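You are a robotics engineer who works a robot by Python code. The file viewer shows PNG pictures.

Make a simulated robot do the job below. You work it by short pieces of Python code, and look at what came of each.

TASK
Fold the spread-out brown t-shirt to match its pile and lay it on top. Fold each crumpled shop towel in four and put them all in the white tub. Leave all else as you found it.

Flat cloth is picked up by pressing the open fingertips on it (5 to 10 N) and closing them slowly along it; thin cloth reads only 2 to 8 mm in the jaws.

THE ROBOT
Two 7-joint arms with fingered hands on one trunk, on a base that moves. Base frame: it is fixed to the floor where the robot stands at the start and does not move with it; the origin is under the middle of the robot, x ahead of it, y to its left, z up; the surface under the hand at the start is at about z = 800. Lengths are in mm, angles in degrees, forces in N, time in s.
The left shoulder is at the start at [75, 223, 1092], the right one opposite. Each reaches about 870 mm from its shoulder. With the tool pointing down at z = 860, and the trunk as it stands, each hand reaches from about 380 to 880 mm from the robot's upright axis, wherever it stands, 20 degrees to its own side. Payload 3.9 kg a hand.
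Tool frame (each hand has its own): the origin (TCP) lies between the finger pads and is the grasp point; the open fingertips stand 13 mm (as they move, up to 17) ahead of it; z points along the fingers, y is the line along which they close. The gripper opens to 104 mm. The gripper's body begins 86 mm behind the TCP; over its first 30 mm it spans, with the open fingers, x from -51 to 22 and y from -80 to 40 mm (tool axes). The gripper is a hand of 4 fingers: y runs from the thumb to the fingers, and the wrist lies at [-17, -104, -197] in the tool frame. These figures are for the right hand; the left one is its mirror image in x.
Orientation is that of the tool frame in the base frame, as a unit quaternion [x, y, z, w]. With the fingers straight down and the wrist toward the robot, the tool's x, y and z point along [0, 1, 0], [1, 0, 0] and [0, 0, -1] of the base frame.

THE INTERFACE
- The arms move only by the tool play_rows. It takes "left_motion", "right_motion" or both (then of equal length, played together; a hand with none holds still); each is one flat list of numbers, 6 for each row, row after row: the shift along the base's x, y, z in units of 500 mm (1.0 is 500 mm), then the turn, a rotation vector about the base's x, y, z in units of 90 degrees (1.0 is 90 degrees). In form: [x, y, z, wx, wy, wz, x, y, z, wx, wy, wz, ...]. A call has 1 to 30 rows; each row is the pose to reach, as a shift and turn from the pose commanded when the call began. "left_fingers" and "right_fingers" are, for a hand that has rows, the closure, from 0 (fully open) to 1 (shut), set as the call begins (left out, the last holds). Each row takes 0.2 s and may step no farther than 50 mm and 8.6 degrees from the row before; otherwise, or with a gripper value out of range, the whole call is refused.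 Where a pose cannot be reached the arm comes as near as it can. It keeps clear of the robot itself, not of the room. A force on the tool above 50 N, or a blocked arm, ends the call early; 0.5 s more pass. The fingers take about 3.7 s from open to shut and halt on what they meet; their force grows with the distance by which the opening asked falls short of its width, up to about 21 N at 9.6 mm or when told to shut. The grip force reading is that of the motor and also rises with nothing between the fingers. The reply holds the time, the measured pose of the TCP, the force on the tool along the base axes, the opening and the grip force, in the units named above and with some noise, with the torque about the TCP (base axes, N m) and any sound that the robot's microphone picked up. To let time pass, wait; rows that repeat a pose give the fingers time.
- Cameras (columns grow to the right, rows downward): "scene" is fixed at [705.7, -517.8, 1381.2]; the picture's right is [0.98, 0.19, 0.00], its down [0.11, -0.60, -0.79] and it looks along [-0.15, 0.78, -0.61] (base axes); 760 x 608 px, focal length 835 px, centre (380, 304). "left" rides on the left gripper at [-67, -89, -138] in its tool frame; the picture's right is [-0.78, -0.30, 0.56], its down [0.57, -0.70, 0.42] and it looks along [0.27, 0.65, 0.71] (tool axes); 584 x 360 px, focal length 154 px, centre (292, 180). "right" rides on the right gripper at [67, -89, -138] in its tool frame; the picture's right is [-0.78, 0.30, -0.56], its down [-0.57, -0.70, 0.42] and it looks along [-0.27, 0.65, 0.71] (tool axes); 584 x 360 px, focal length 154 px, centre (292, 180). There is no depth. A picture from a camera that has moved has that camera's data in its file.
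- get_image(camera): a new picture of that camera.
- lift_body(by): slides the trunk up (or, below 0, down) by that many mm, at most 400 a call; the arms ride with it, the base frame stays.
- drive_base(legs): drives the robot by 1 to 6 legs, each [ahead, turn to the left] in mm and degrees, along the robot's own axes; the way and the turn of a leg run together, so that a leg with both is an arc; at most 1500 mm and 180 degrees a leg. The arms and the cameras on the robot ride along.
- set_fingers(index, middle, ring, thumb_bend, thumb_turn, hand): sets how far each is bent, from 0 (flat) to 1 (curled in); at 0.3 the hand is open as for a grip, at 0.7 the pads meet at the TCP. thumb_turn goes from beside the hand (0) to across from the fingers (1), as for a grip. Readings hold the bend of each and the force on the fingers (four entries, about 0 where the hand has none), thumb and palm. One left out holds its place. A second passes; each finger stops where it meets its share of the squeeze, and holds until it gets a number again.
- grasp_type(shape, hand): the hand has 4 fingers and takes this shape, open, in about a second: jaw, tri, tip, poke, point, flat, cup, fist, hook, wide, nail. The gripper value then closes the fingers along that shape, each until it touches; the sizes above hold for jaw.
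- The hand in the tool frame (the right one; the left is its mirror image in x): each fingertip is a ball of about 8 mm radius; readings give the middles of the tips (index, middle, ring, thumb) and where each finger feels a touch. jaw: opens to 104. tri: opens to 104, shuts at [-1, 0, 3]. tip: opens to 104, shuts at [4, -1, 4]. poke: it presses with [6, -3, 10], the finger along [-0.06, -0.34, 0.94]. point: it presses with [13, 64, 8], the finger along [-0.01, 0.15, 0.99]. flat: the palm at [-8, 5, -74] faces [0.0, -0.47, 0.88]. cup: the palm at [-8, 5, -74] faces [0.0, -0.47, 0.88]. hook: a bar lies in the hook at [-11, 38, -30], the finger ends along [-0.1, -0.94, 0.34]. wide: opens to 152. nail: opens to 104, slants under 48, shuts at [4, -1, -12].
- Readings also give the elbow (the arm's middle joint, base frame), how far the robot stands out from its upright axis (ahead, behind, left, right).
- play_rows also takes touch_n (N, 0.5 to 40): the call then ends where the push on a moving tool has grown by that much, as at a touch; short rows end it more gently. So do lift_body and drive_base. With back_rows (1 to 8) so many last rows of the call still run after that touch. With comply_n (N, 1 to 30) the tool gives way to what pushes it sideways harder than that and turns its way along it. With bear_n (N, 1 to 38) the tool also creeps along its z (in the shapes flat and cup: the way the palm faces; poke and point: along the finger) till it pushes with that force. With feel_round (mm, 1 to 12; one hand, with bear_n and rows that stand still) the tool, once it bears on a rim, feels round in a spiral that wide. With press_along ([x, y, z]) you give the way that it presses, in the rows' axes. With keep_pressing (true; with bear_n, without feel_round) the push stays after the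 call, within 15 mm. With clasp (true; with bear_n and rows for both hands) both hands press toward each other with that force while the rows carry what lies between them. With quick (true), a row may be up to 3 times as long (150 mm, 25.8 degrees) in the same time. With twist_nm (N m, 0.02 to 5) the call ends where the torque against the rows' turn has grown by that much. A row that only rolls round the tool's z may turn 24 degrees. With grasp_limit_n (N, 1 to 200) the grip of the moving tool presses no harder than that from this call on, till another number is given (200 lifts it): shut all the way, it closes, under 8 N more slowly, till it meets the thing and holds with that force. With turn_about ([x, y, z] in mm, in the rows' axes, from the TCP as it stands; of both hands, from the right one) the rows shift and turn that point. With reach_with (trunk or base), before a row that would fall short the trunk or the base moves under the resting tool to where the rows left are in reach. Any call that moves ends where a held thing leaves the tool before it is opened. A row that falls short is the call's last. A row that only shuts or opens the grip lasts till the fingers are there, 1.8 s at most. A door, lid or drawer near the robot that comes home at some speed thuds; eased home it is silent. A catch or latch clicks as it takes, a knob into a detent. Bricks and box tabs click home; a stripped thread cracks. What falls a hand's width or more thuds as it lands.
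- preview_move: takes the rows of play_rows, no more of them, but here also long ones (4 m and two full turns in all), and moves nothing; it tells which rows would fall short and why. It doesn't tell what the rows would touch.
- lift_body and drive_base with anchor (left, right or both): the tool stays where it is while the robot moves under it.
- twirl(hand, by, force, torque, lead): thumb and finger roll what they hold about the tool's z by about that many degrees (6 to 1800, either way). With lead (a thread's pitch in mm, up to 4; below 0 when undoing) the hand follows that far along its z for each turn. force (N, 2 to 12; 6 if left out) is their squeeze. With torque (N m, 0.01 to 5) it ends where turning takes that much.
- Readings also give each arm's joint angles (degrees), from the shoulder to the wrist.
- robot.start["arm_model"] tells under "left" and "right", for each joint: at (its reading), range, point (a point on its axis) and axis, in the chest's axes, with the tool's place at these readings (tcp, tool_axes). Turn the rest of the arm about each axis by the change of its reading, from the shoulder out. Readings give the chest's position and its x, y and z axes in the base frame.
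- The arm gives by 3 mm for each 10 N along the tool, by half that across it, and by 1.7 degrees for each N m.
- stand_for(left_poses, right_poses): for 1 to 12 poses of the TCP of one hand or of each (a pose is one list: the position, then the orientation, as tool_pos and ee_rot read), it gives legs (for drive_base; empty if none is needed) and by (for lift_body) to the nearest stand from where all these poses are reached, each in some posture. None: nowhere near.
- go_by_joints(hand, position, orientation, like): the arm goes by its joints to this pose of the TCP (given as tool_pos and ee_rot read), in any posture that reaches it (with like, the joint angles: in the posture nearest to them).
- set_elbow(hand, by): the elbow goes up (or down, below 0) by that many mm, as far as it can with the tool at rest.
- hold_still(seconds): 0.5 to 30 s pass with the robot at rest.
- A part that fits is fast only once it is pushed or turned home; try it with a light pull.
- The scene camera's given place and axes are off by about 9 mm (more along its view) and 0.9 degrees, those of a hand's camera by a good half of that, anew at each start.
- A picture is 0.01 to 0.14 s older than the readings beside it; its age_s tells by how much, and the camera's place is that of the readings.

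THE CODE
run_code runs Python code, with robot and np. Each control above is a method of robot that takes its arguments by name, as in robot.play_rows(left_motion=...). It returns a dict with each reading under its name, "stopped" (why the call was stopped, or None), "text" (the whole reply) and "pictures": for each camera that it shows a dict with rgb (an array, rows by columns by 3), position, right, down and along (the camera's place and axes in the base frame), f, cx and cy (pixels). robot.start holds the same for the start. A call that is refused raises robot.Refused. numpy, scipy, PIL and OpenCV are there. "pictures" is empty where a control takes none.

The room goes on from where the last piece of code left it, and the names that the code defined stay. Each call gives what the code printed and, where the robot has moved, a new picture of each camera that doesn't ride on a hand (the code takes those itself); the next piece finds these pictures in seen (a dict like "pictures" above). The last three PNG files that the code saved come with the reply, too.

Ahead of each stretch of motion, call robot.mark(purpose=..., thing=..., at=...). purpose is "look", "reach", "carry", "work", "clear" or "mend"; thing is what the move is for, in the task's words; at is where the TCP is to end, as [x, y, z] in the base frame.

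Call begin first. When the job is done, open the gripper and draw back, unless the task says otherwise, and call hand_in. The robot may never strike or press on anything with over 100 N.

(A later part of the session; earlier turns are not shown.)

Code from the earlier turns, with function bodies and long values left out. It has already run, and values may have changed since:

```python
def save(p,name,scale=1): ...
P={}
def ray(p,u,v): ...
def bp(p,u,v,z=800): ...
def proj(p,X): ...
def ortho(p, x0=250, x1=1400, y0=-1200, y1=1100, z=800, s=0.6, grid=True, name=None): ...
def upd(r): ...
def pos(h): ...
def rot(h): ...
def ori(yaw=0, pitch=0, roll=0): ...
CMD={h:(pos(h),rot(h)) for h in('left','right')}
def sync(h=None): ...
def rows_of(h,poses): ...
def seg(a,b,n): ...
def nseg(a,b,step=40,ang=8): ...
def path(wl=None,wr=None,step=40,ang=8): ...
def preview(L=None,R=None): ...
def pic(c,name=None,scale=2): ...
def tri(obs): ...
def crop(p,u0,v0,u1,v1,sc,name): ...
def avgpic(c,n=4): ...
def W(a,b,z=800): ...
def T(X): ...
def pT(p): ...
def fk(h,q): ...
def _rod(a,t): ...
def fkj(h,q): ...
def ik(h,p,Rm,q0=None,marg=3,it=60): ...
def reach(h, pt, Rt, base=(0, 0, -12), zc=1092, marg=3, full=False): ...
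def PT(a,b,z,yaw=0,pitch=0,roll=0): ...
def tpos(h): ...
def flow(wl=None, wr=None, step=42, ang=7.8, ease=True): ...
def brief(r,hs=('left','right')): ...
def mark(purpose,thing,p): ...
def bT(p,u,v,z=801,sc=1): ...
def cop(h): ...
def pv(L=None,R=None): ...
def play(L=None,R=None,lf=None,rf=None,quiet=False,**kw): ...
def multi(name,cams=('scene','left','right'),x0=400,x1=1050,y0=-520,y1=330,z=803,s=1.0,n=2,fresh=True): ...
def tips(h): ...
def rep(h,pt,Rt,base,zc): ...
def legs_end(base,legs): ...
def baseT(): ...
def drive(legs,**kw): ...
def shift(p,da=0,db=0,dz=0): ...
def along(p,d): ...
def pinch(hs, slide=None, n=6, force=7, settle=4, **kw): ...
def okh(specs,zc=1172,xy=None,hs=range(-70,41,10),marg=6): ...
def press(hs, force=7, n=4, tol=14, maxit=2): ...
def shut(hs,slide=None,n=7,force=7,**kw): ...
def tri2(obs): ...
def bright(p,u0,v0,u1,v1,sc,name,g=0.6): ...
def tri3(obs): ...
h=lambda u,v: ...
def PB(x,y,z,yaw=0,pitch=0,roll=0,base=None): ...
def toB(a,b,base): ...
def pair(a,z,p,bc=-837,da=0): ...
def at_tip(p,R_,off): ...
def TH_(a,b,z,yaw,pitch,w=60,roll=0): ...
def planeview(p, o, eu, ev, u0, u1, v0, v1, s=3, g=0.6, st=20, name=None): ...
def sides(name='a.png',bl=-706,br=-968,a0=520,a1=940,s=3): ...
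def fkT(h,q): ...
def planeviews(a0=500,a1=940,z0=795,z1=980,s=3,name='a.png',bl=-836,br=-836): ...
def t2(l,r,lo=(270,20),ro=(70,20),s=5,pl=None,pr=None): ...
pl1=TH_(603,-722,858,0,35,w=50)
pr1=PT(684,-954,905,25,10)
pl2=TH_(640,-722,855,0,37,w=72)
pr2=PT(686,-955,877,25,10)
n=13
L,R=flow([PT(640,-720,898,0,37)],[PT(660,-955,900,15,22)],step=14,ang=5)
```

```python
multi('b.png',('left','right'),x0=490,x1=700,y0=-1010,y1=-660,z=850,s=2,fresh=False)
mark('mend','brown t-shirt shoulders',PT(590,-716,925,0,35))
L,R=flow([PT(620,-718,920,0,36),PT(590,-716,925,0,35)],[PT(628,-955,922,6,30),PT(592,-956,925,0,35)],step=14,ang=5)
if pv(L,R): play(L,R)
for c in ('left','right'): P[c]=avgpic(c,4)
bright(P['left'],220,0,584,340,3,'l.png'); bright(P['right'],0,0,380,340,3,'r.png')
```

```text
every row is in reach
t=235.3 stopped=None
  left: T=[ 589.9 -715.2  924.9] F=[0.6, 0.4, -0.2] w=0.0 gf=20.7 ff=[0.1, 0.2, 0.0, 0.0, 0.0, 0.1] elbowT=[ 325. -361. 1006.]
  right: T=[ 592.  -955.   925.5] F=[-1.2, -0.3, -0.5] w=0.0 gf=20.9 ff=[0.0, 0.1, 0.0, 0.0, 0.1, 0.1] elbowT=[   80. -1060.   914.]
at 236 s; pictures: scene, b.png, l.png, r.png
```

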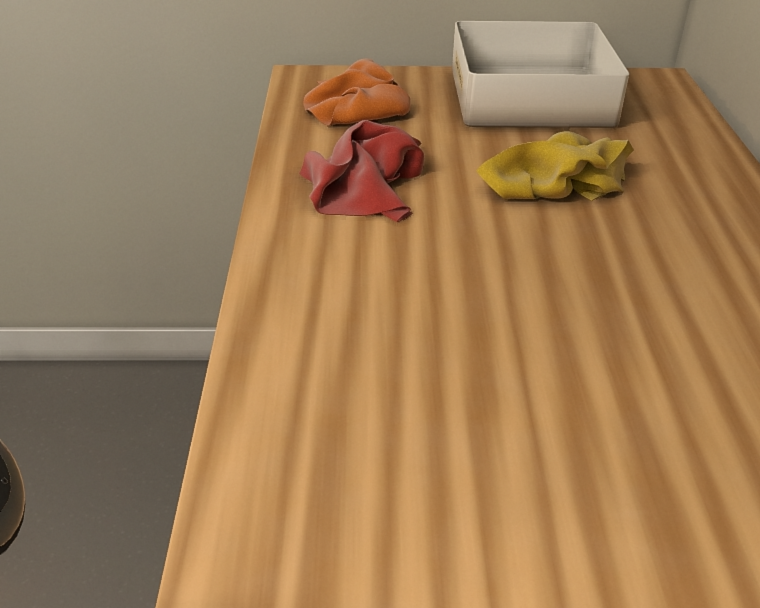

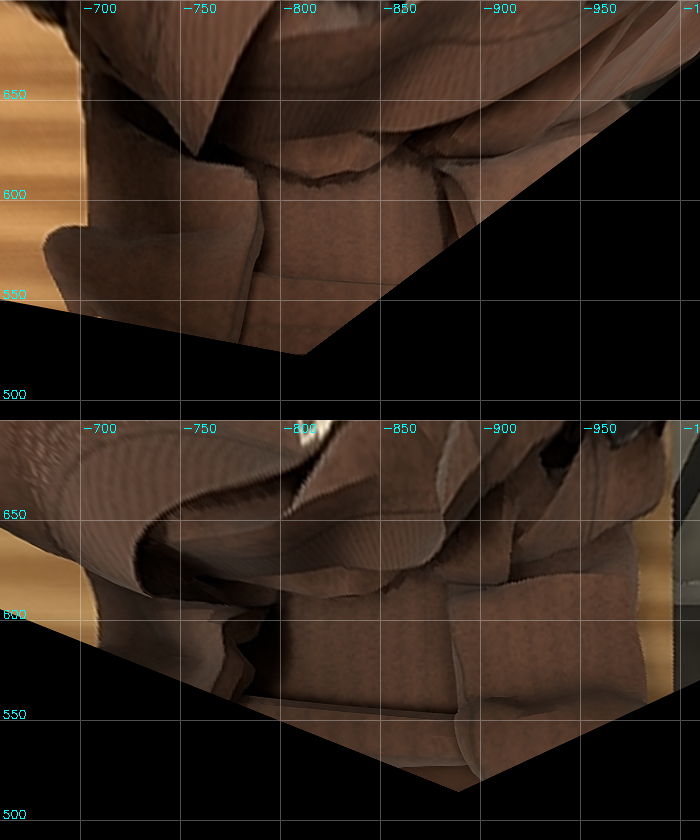

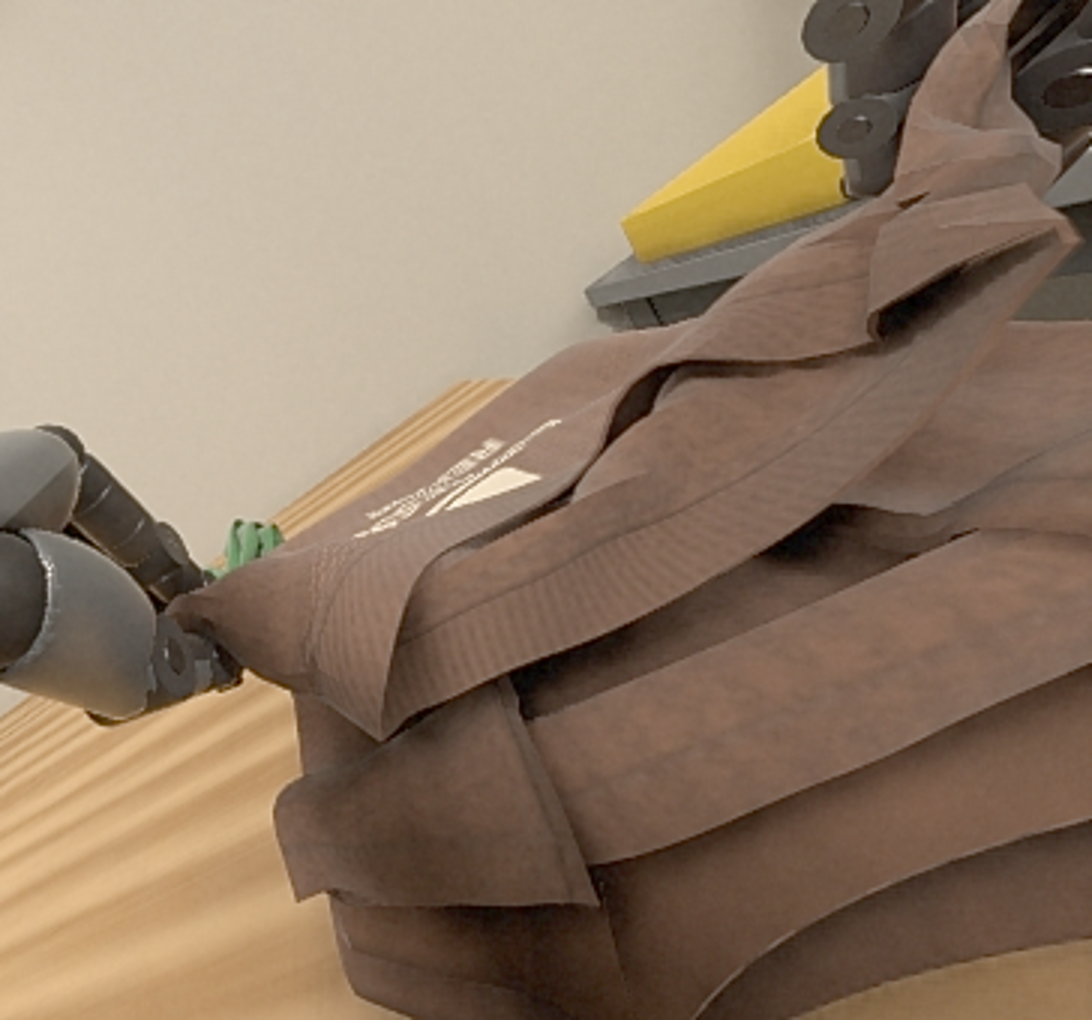

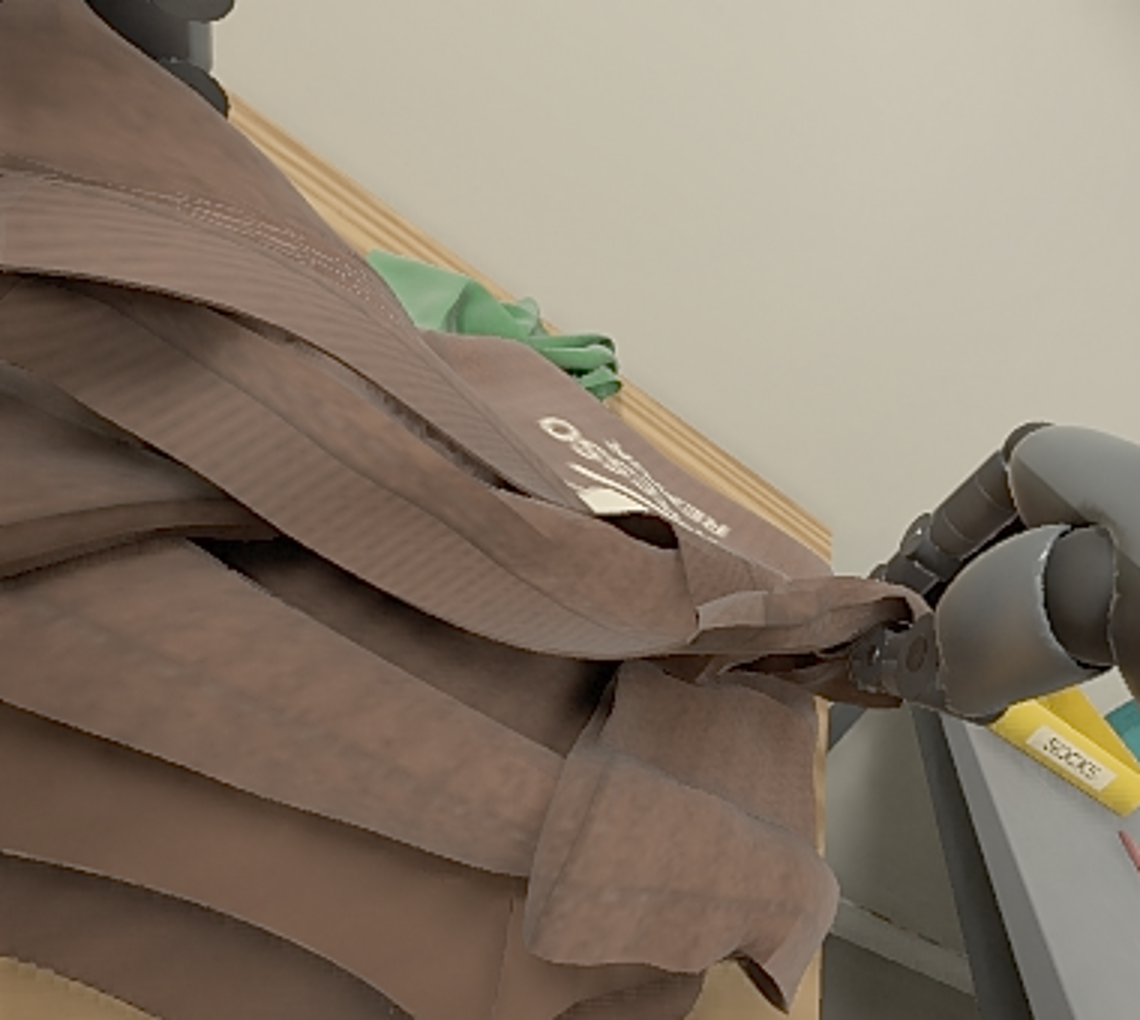

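```python
mark('mend','brown t-shirt shoulders',PT(562,-714,880,0,30))
L,R=flow([PT(572,-714,905,0,33),PT(563,-714,882,0,30)],[PT(575,-960,905,0,33),PT(567,-961,882,0,30)],step=12,ang=5)
if pv(L,R): play(L,R)
for c in ('left','right'): P[c]=avgpic(c,4)
bright(P['left'],220,0,584,360,3,'l.png'); bright(P['right'],0,0,380,360,3,'r.png')
multi('a.png',('left','right'),x0=470,x1=950,y0=-1010,y1=-660,z=858,s=2,fresh=False)
```

```text
every row is in reach
t=237.3 stopped=None
  left: T=[ 562.9 -713.1  882.1] F=[0.2, 0.3, -0.1] w=0.0 gf=21.6 ff=[0.1, 0.0, 0.0, 0.0, 0.0, 0.0] elbowT=[ 309. -358.  999.]
  right: T=[ 566.6 -960.   881.9] F=[-0.5, -0.1, 0.1] w=0.0 gf=21.3 ff=[0.0, 0.1, 0.0, 0.0, 0.0, 0.1] elbowT=[   51. -1062.   930.]
at 238 s; pictures: scene, l.png, r.png, a.png
```

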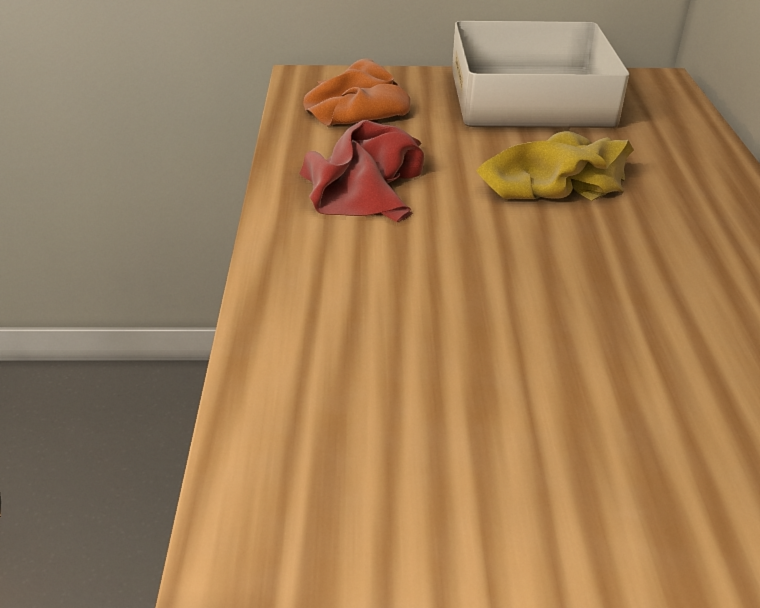

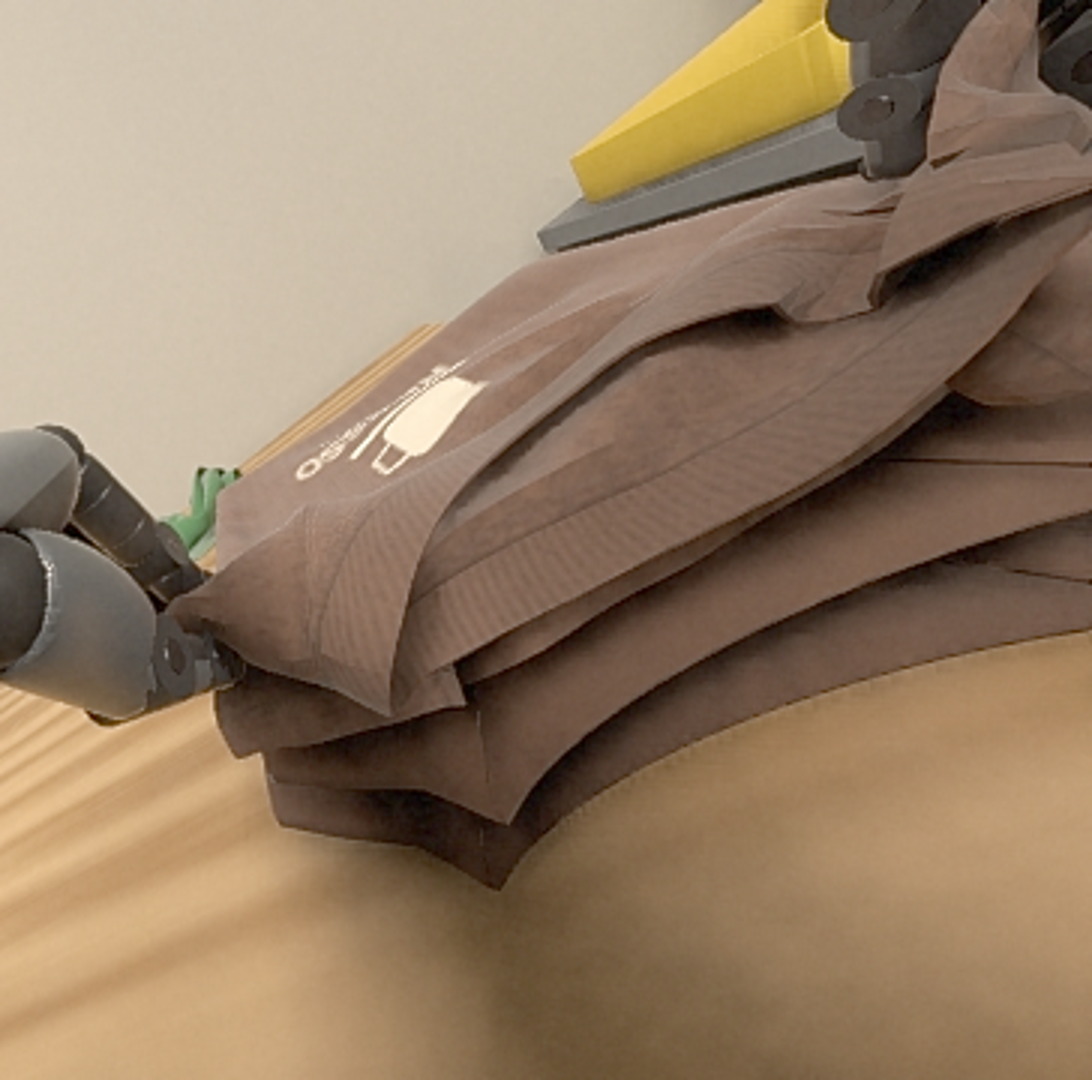

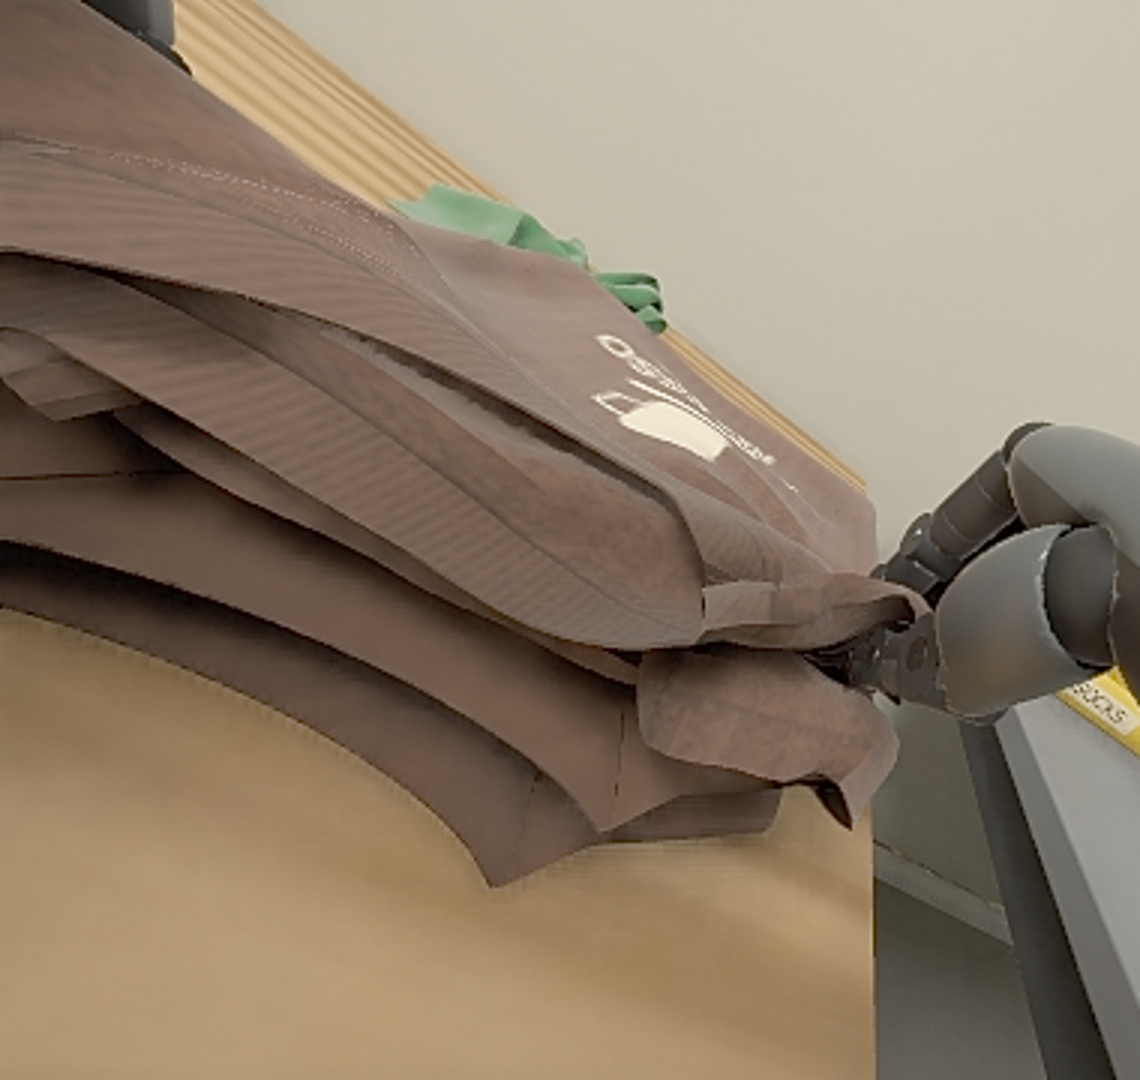

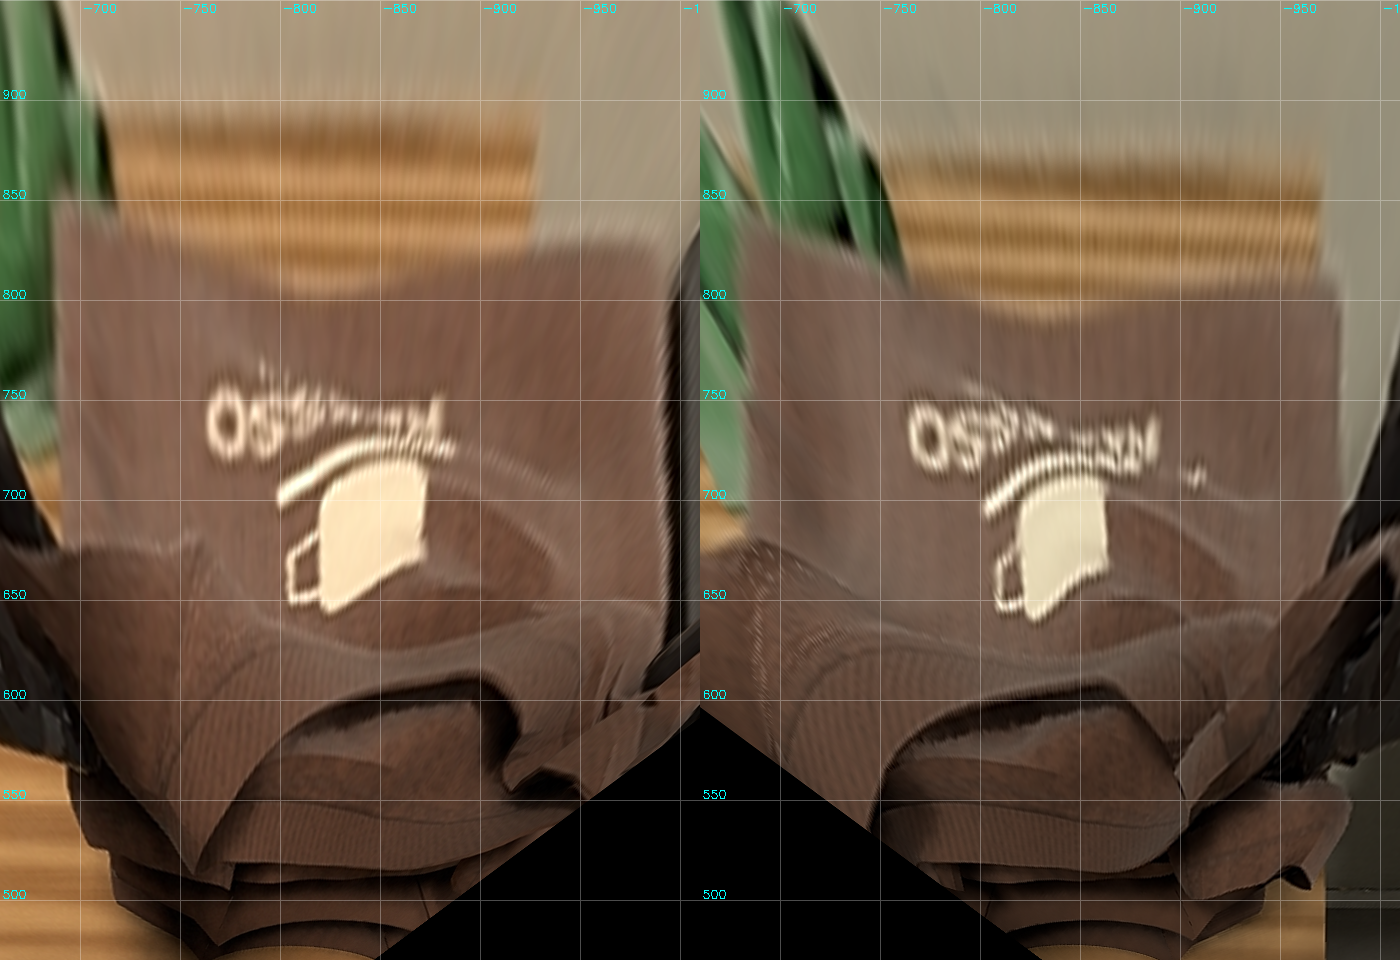

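```python
mark('clear','brown t-shirt',PT(540,-690,960,0,0))
l0,r0=PT(565,-713,875,0,34),PT(567,-962,875,0,36)
L=seg(CMD['left'],l0,2); R=seg(CMD['right'],r0,2)
L2,R2=flow([PT(520,-706,882,0,30)],[PT(520,-966,882,0,30)])
ok=pv(L+[l0]*2+seg(l0,PT(525,-706,880,0,30),5),R+[r0]*2+seg(r0,PT(525,-966,880,0,30),5))
if ok:
    play(L,R)
    r=play([l0]*5+seg(l0,PT(525,-706,880,0,30),5),[r0]*5+seg(r0,PT(525,-966,880,0,30),5),lf=0.73,rf=0.73)
for c in ('left','right'): P[c]=avgpic(c,2)
bright(P['left'],220,0,584,360,3,'l.png'); bright(P['right'],0,0,380,360,3,'r.png')
```

```text
every row is in reach
t=238.5 stopped=None
  left: T=[ 564.4 -712.5  875.4] F=[-0.1, 0.2, -0.2] w=0.0 gf=20.8 ff=[0.1, 0.1, 0.0, 0.1, 0.0, 0.0] elbowT=[ 305. -356.  999.]
  right: T=[ 567.  -961.7  875.8] F=[-1.2, 0.2, 0.3] w=0.0 gf=20.8 ff=[0.0, 0.1, 0.1, 0.0, 0.0, 0.0] elbowT=[   31. -1045.   941.]
t=241.8 stopped=None
  left: T=[ 524.7 -705.2  880.6] F=[0.2, 0.3, -0.1] w=28.8 gf=0.2 ff=[0.1, 0.1, 0.0, 0.1, 0.0, 0.0] elbowT=[ 288. -348. 1001.]
  right: T=[ 524.2 -965.   880. ] F=[-1.1, -0.4, 0.2] w=27.7 gf=0.1 ff=[0.1, 0.0, 0.0, 0.1, 0.0, 0.1] elbowT=[    3. -1065.   966.]
at 242 s; pictures: scene, l.png, r.png
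```

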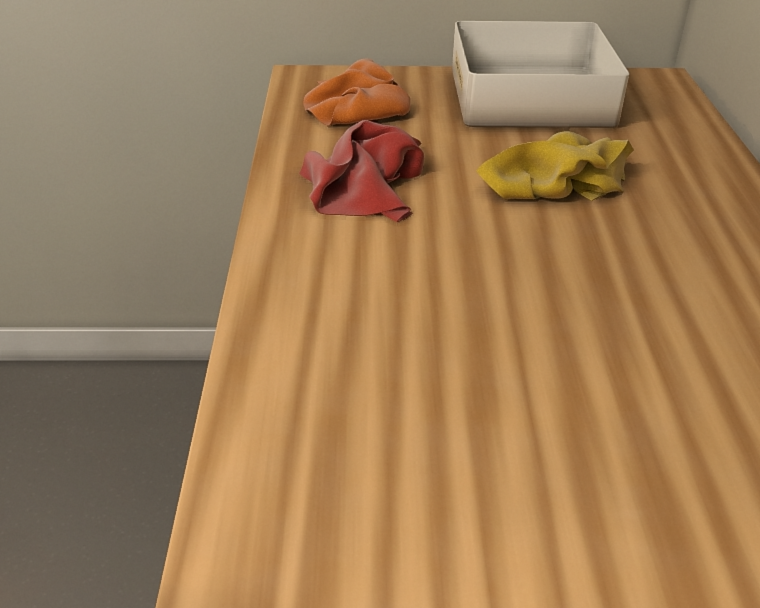

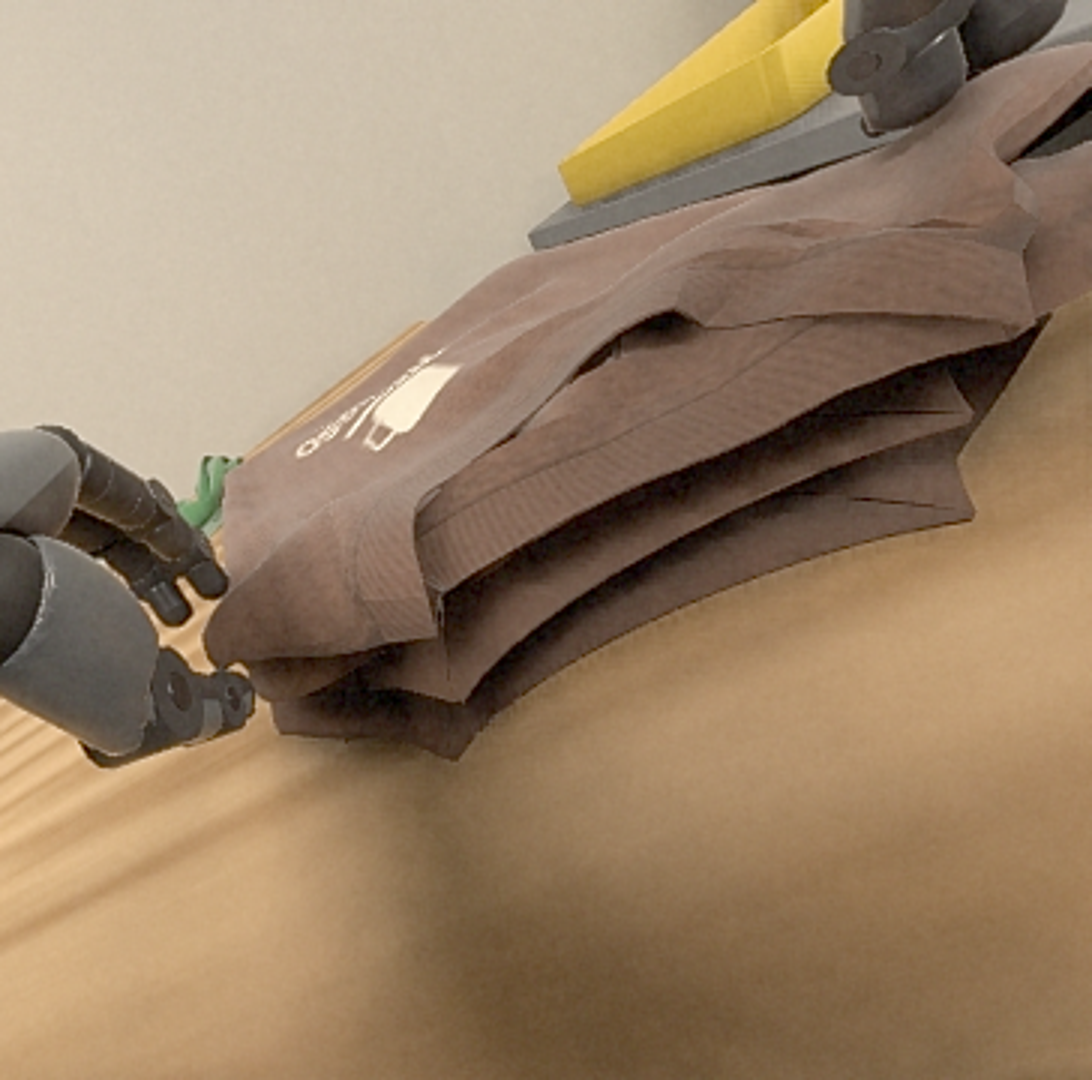

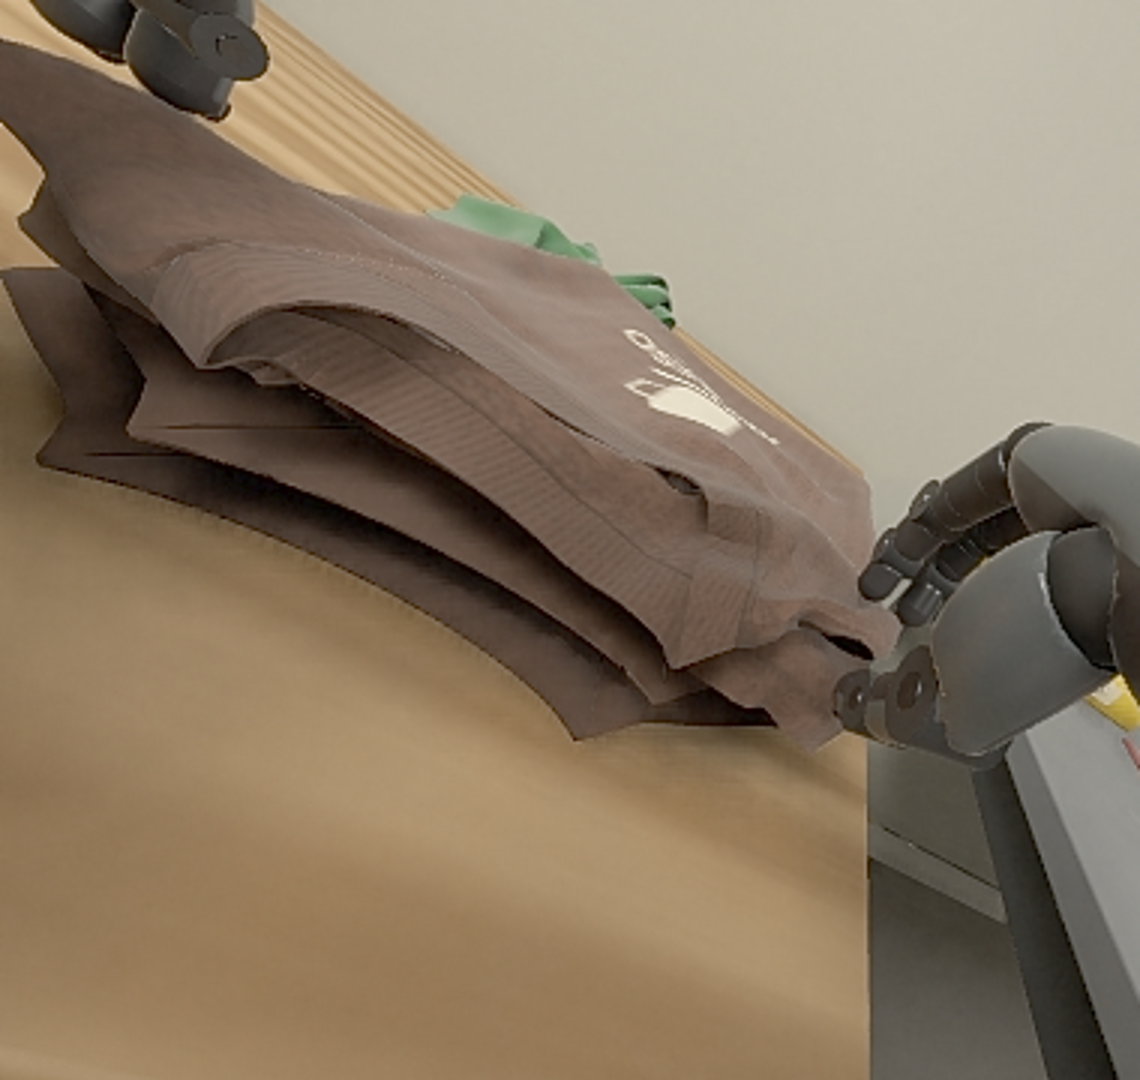

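```python
mark('clear','brown t-shirt',PT(650,-660,990,0,-15))
L,R=flow([PT(520,-680,890,0,27),PT(560,-655,960,0,5),PT(650,-660,990,0,-15)],[PT(520,-990,890,0,27),PT(560,-1012,960,0,5),PT(650,-1010,990,0,-15)],step=35)
if pv(L,R): play(L,R)
for c in ('left','right'): P[c]=avgpic(c,4)
bright(P['left'],250,20,560,300,4,'l.png'); bright(P['right'],30,20,340,300,4,'r.png')
multi('a.png',('left','right'),x0=460,x1=920,y0=-1010,y1=-660,z=852,s=2,fresh=False)
```

```text
left hand would fall short: row 2, 3, 4, 5, 6, 7, 8 (row 2: the arm would meet the robot's body; short by 12.0 mm and 3.0 degrees; another posture of the arm reaches the last pose; with reach_with the robot looks for a place from which the rows are in reach)
right hand would fall short: row 1, 2, 3, 4, 5, 6, 7, 8 (row 1: joint 4 at its end (1 is at the shoulder); short by 6.0 mm and 1.0 degrees; another posture of the arm reaches the last pose; with reach_with the robot looks for a place from which the rows are in reach)
at 242 s; pictures: scene, l.png, r.png, a.png
```

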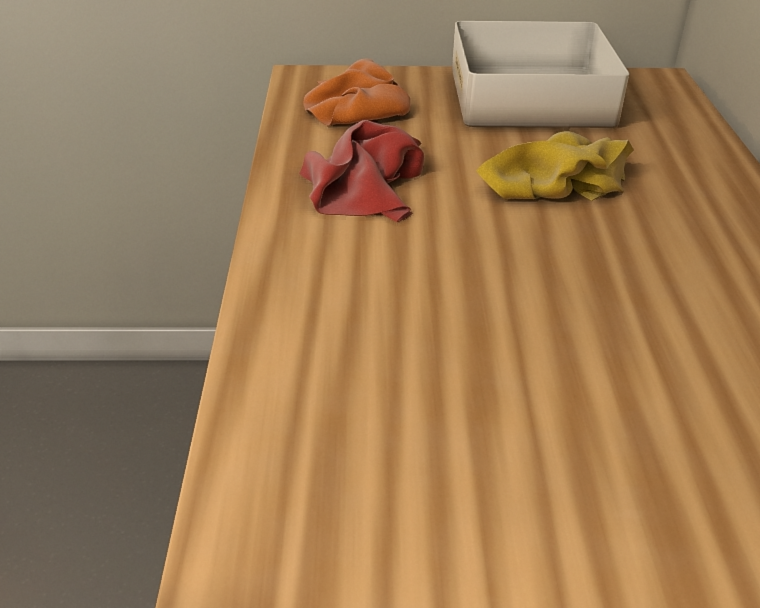

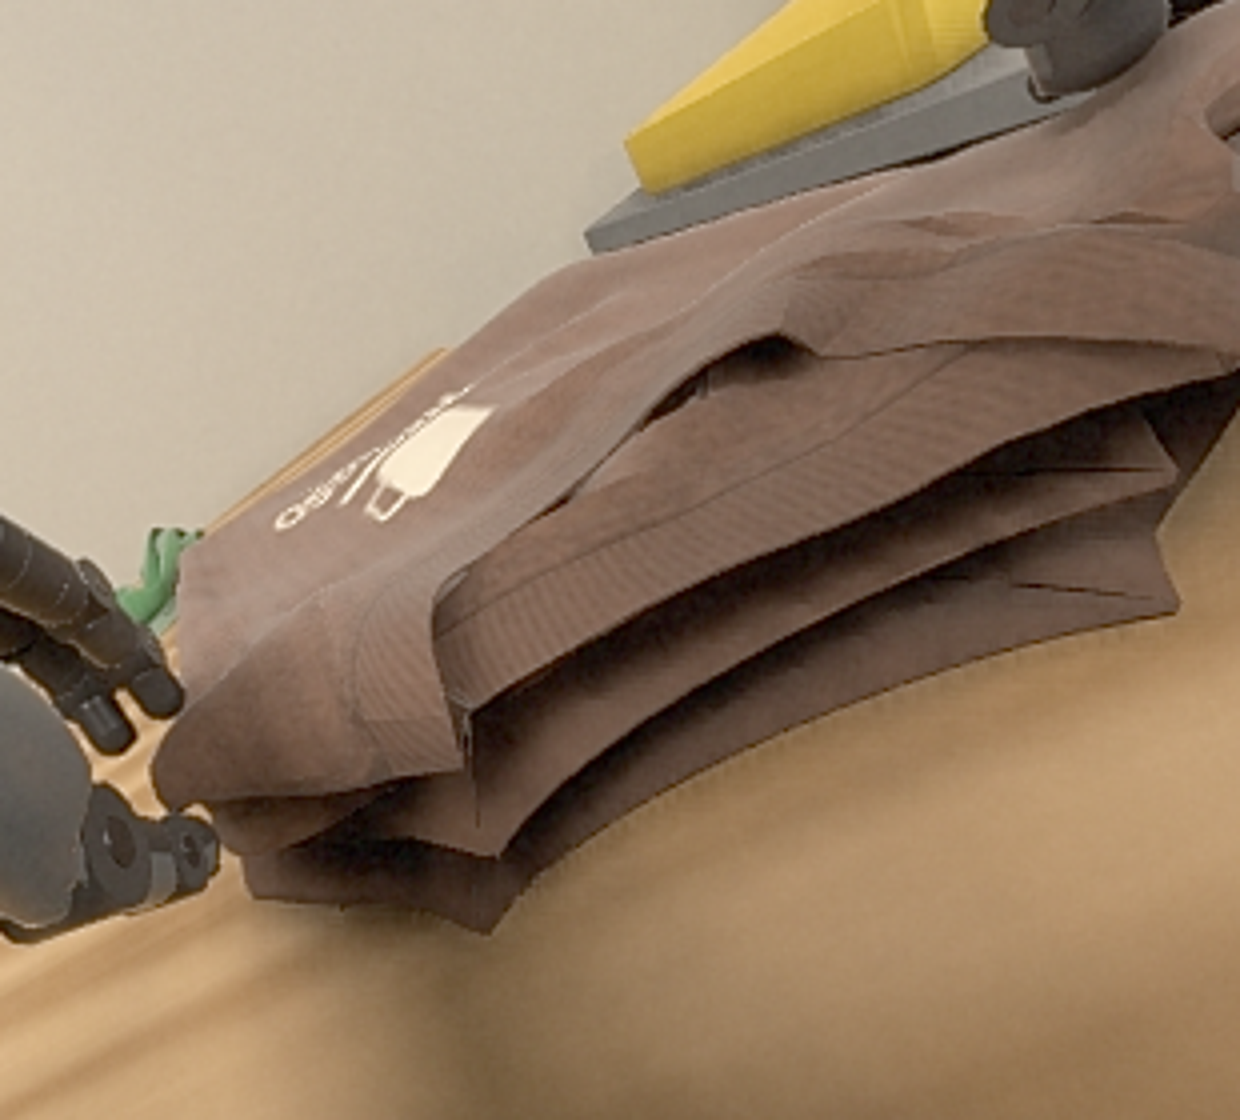

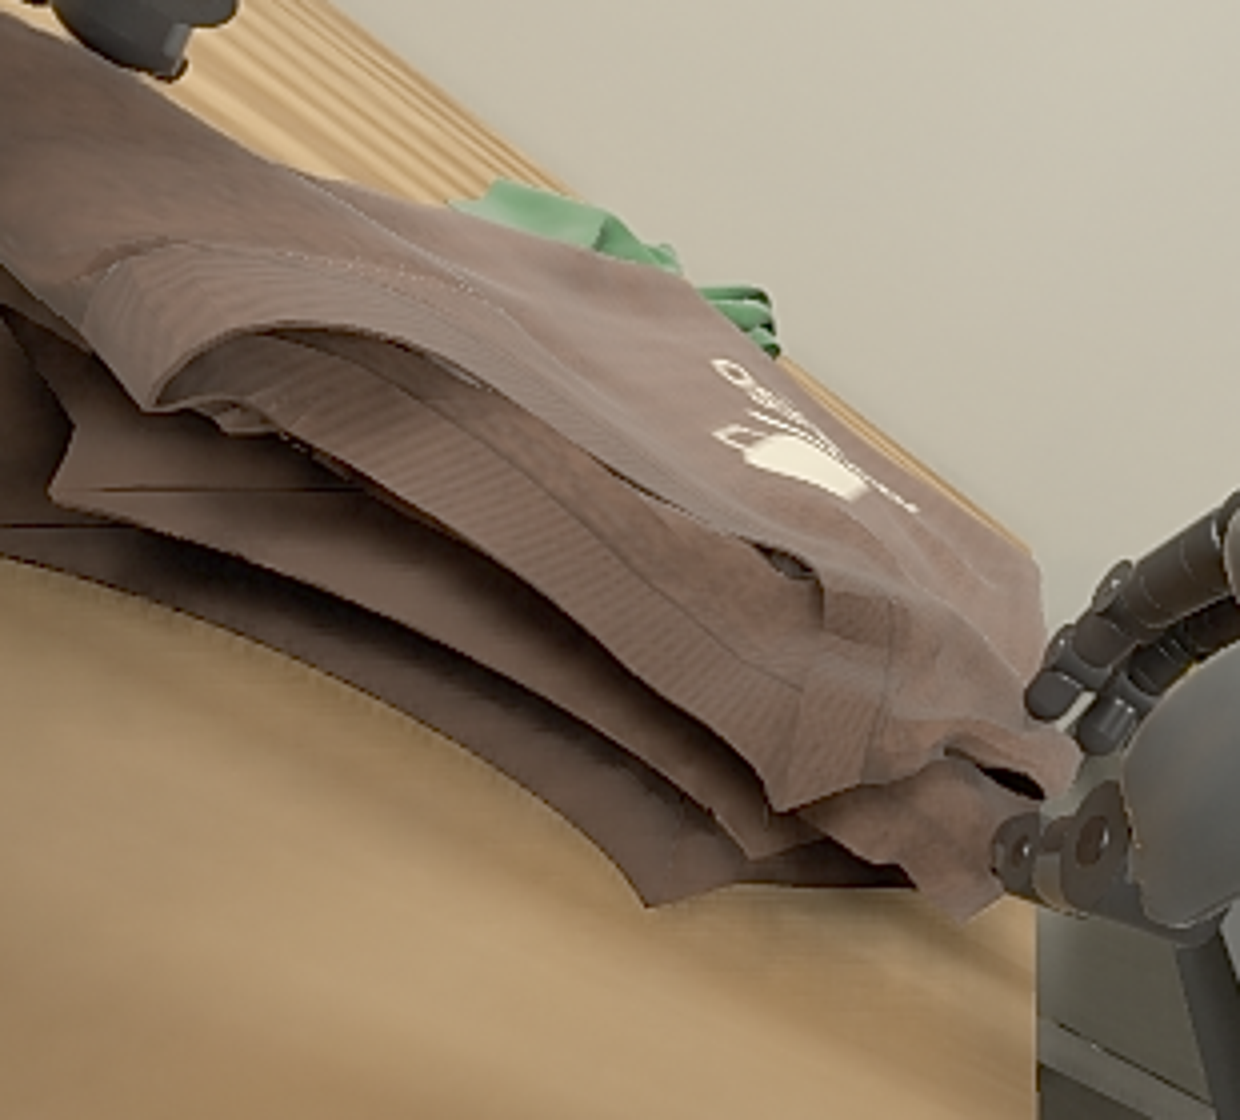

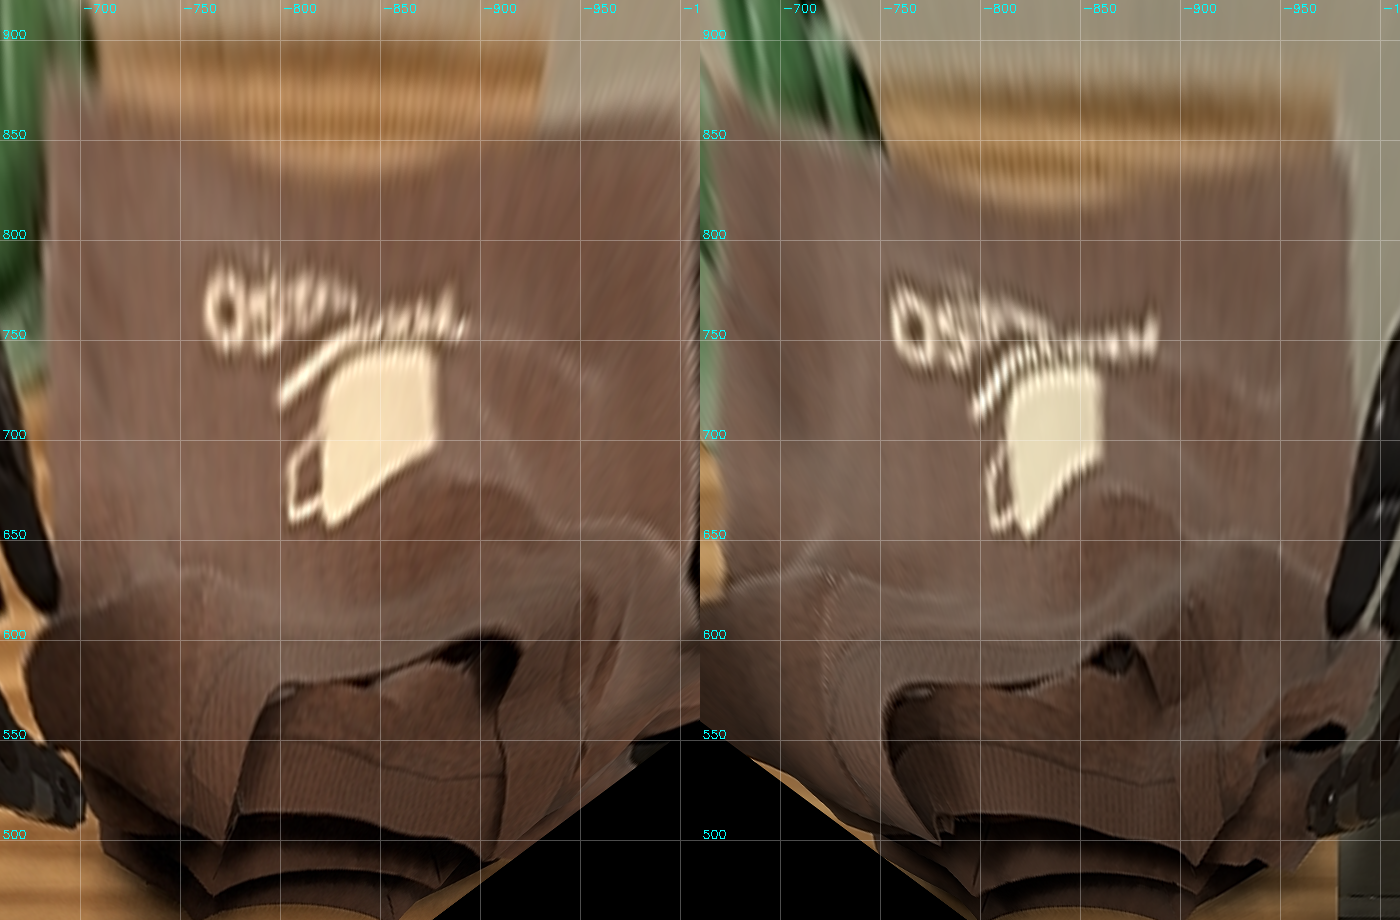

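```python
mark('clear','brown t-shirt',PT(650,-660,990,0,-15))
L,R=flow([PT(526,-698,898,0,18),PT(555,-680,935,0,3),PT(650,-660,990,0,-15)],[PT(526,-972,898,0,18),PT(555,-990,935,0,3),PT(650,-1010,990,0,-15)],step=35,ang=6)
if pv(L,R):
    play(L,R)
    for c in ('left','right'): P[c]=avgpic(c,4)
    bright(P['left'],250,20,560,300,4,'l.png'); bright(P['right'],30,20,340,300,4,'r.png')
    multi('a.png',('left','right'),x0=460,x1=920,y0=-1010,y1=-660,z=852,s=2,fresh=False)
```

```text
left hand would fall short: row 3, 4, 5, 6, 7, 8, 9 (row 3: the arm would meet the robot's body; short by 9.0 mm and 4.0 degrees; another posture of the arm reaches the last pose; with reach_with the robot looks for a place from which the rows are in reach)
right hand would fall short: row 2, 3, 4, 5, 6, 7, 8, 9 (row 2: joint 4 at its end (1 is at the shoulder); short by 11.0 mm and 6.0 degrees; another posture of the arm reaches the last pose; with reach_with the robot looks for a place from which the rows are in reach)
at 242 s; pictures: scene
```

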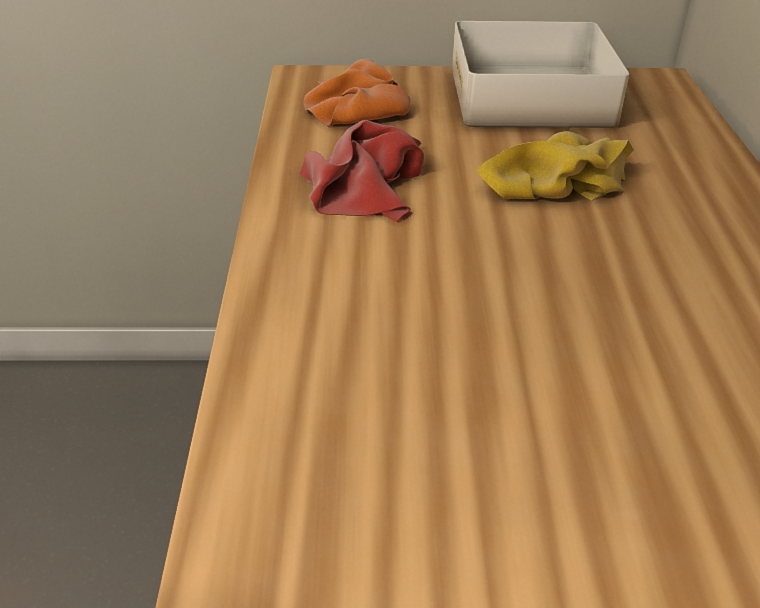

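```python
r=upd(robot.lift_body(by=50)); sync(); brief(r)
L,R=flow([PT(575,-695,935,0,22),PT(650,-670,960,0,-15)],[PT(575,-975,935,0,22),PT(650,-1003,960,0,-15)],step=35,ang=7)
if pv(L,R):
    play(L,R)
    for c in ('left','right'): P[c]=avgpic(c,4)
    bright(P['left'],250,20,584,340,4,'l.png'); bright(P['right'],0,20,340,340,4,'r.png')
    multi('a.png',('left','right'),x0=460,x1=920,y0=-1010,y1=-660,z=852,s=2,fresh=False)
```

```text
t=243.0 stopped=None
  left: T=[ 524.8 -704.9  930. ] F=[0.0, 0.1, -0.3] w=28.8 gf=0.1 ff=[0.0, 0.0, 0.0, 0.0, 0.0, 0.0] elbowT=[ 290. -348. 1052.]
  right: T=[ 524.7 -964.9  930.2] F=[-1.0, -0.6, -0.1] w=27.7 gf=0.0 ff=[0.0, 0.1, 0.0, 0.0, 0.0, 0.0] elbowT=[    3. -1066.  1016.]
every row is in reach
t=245.1 stopped=None
  left: T=[ 649.9 -670.5  960.7] F=[0.0, 0.1, 0.3] w=28.8 gf=0.0 ff=[0.1, 0.0, 0.0, 0.1, 0.0, 0.0] elbowT=[ 401. -369. 1122.]
  right: T=[  649.5 -1002.9   960.4] F=[0.0, 0.0, -0.1] w=27.7 gf=0.0 ff=[0.0, 0.1, 0.1, 0.1, 0.1, 0.1] elbowT=[  330. -1090.   968.]
at 245 s; pictures: scene, l.png, r.png, a.png
```

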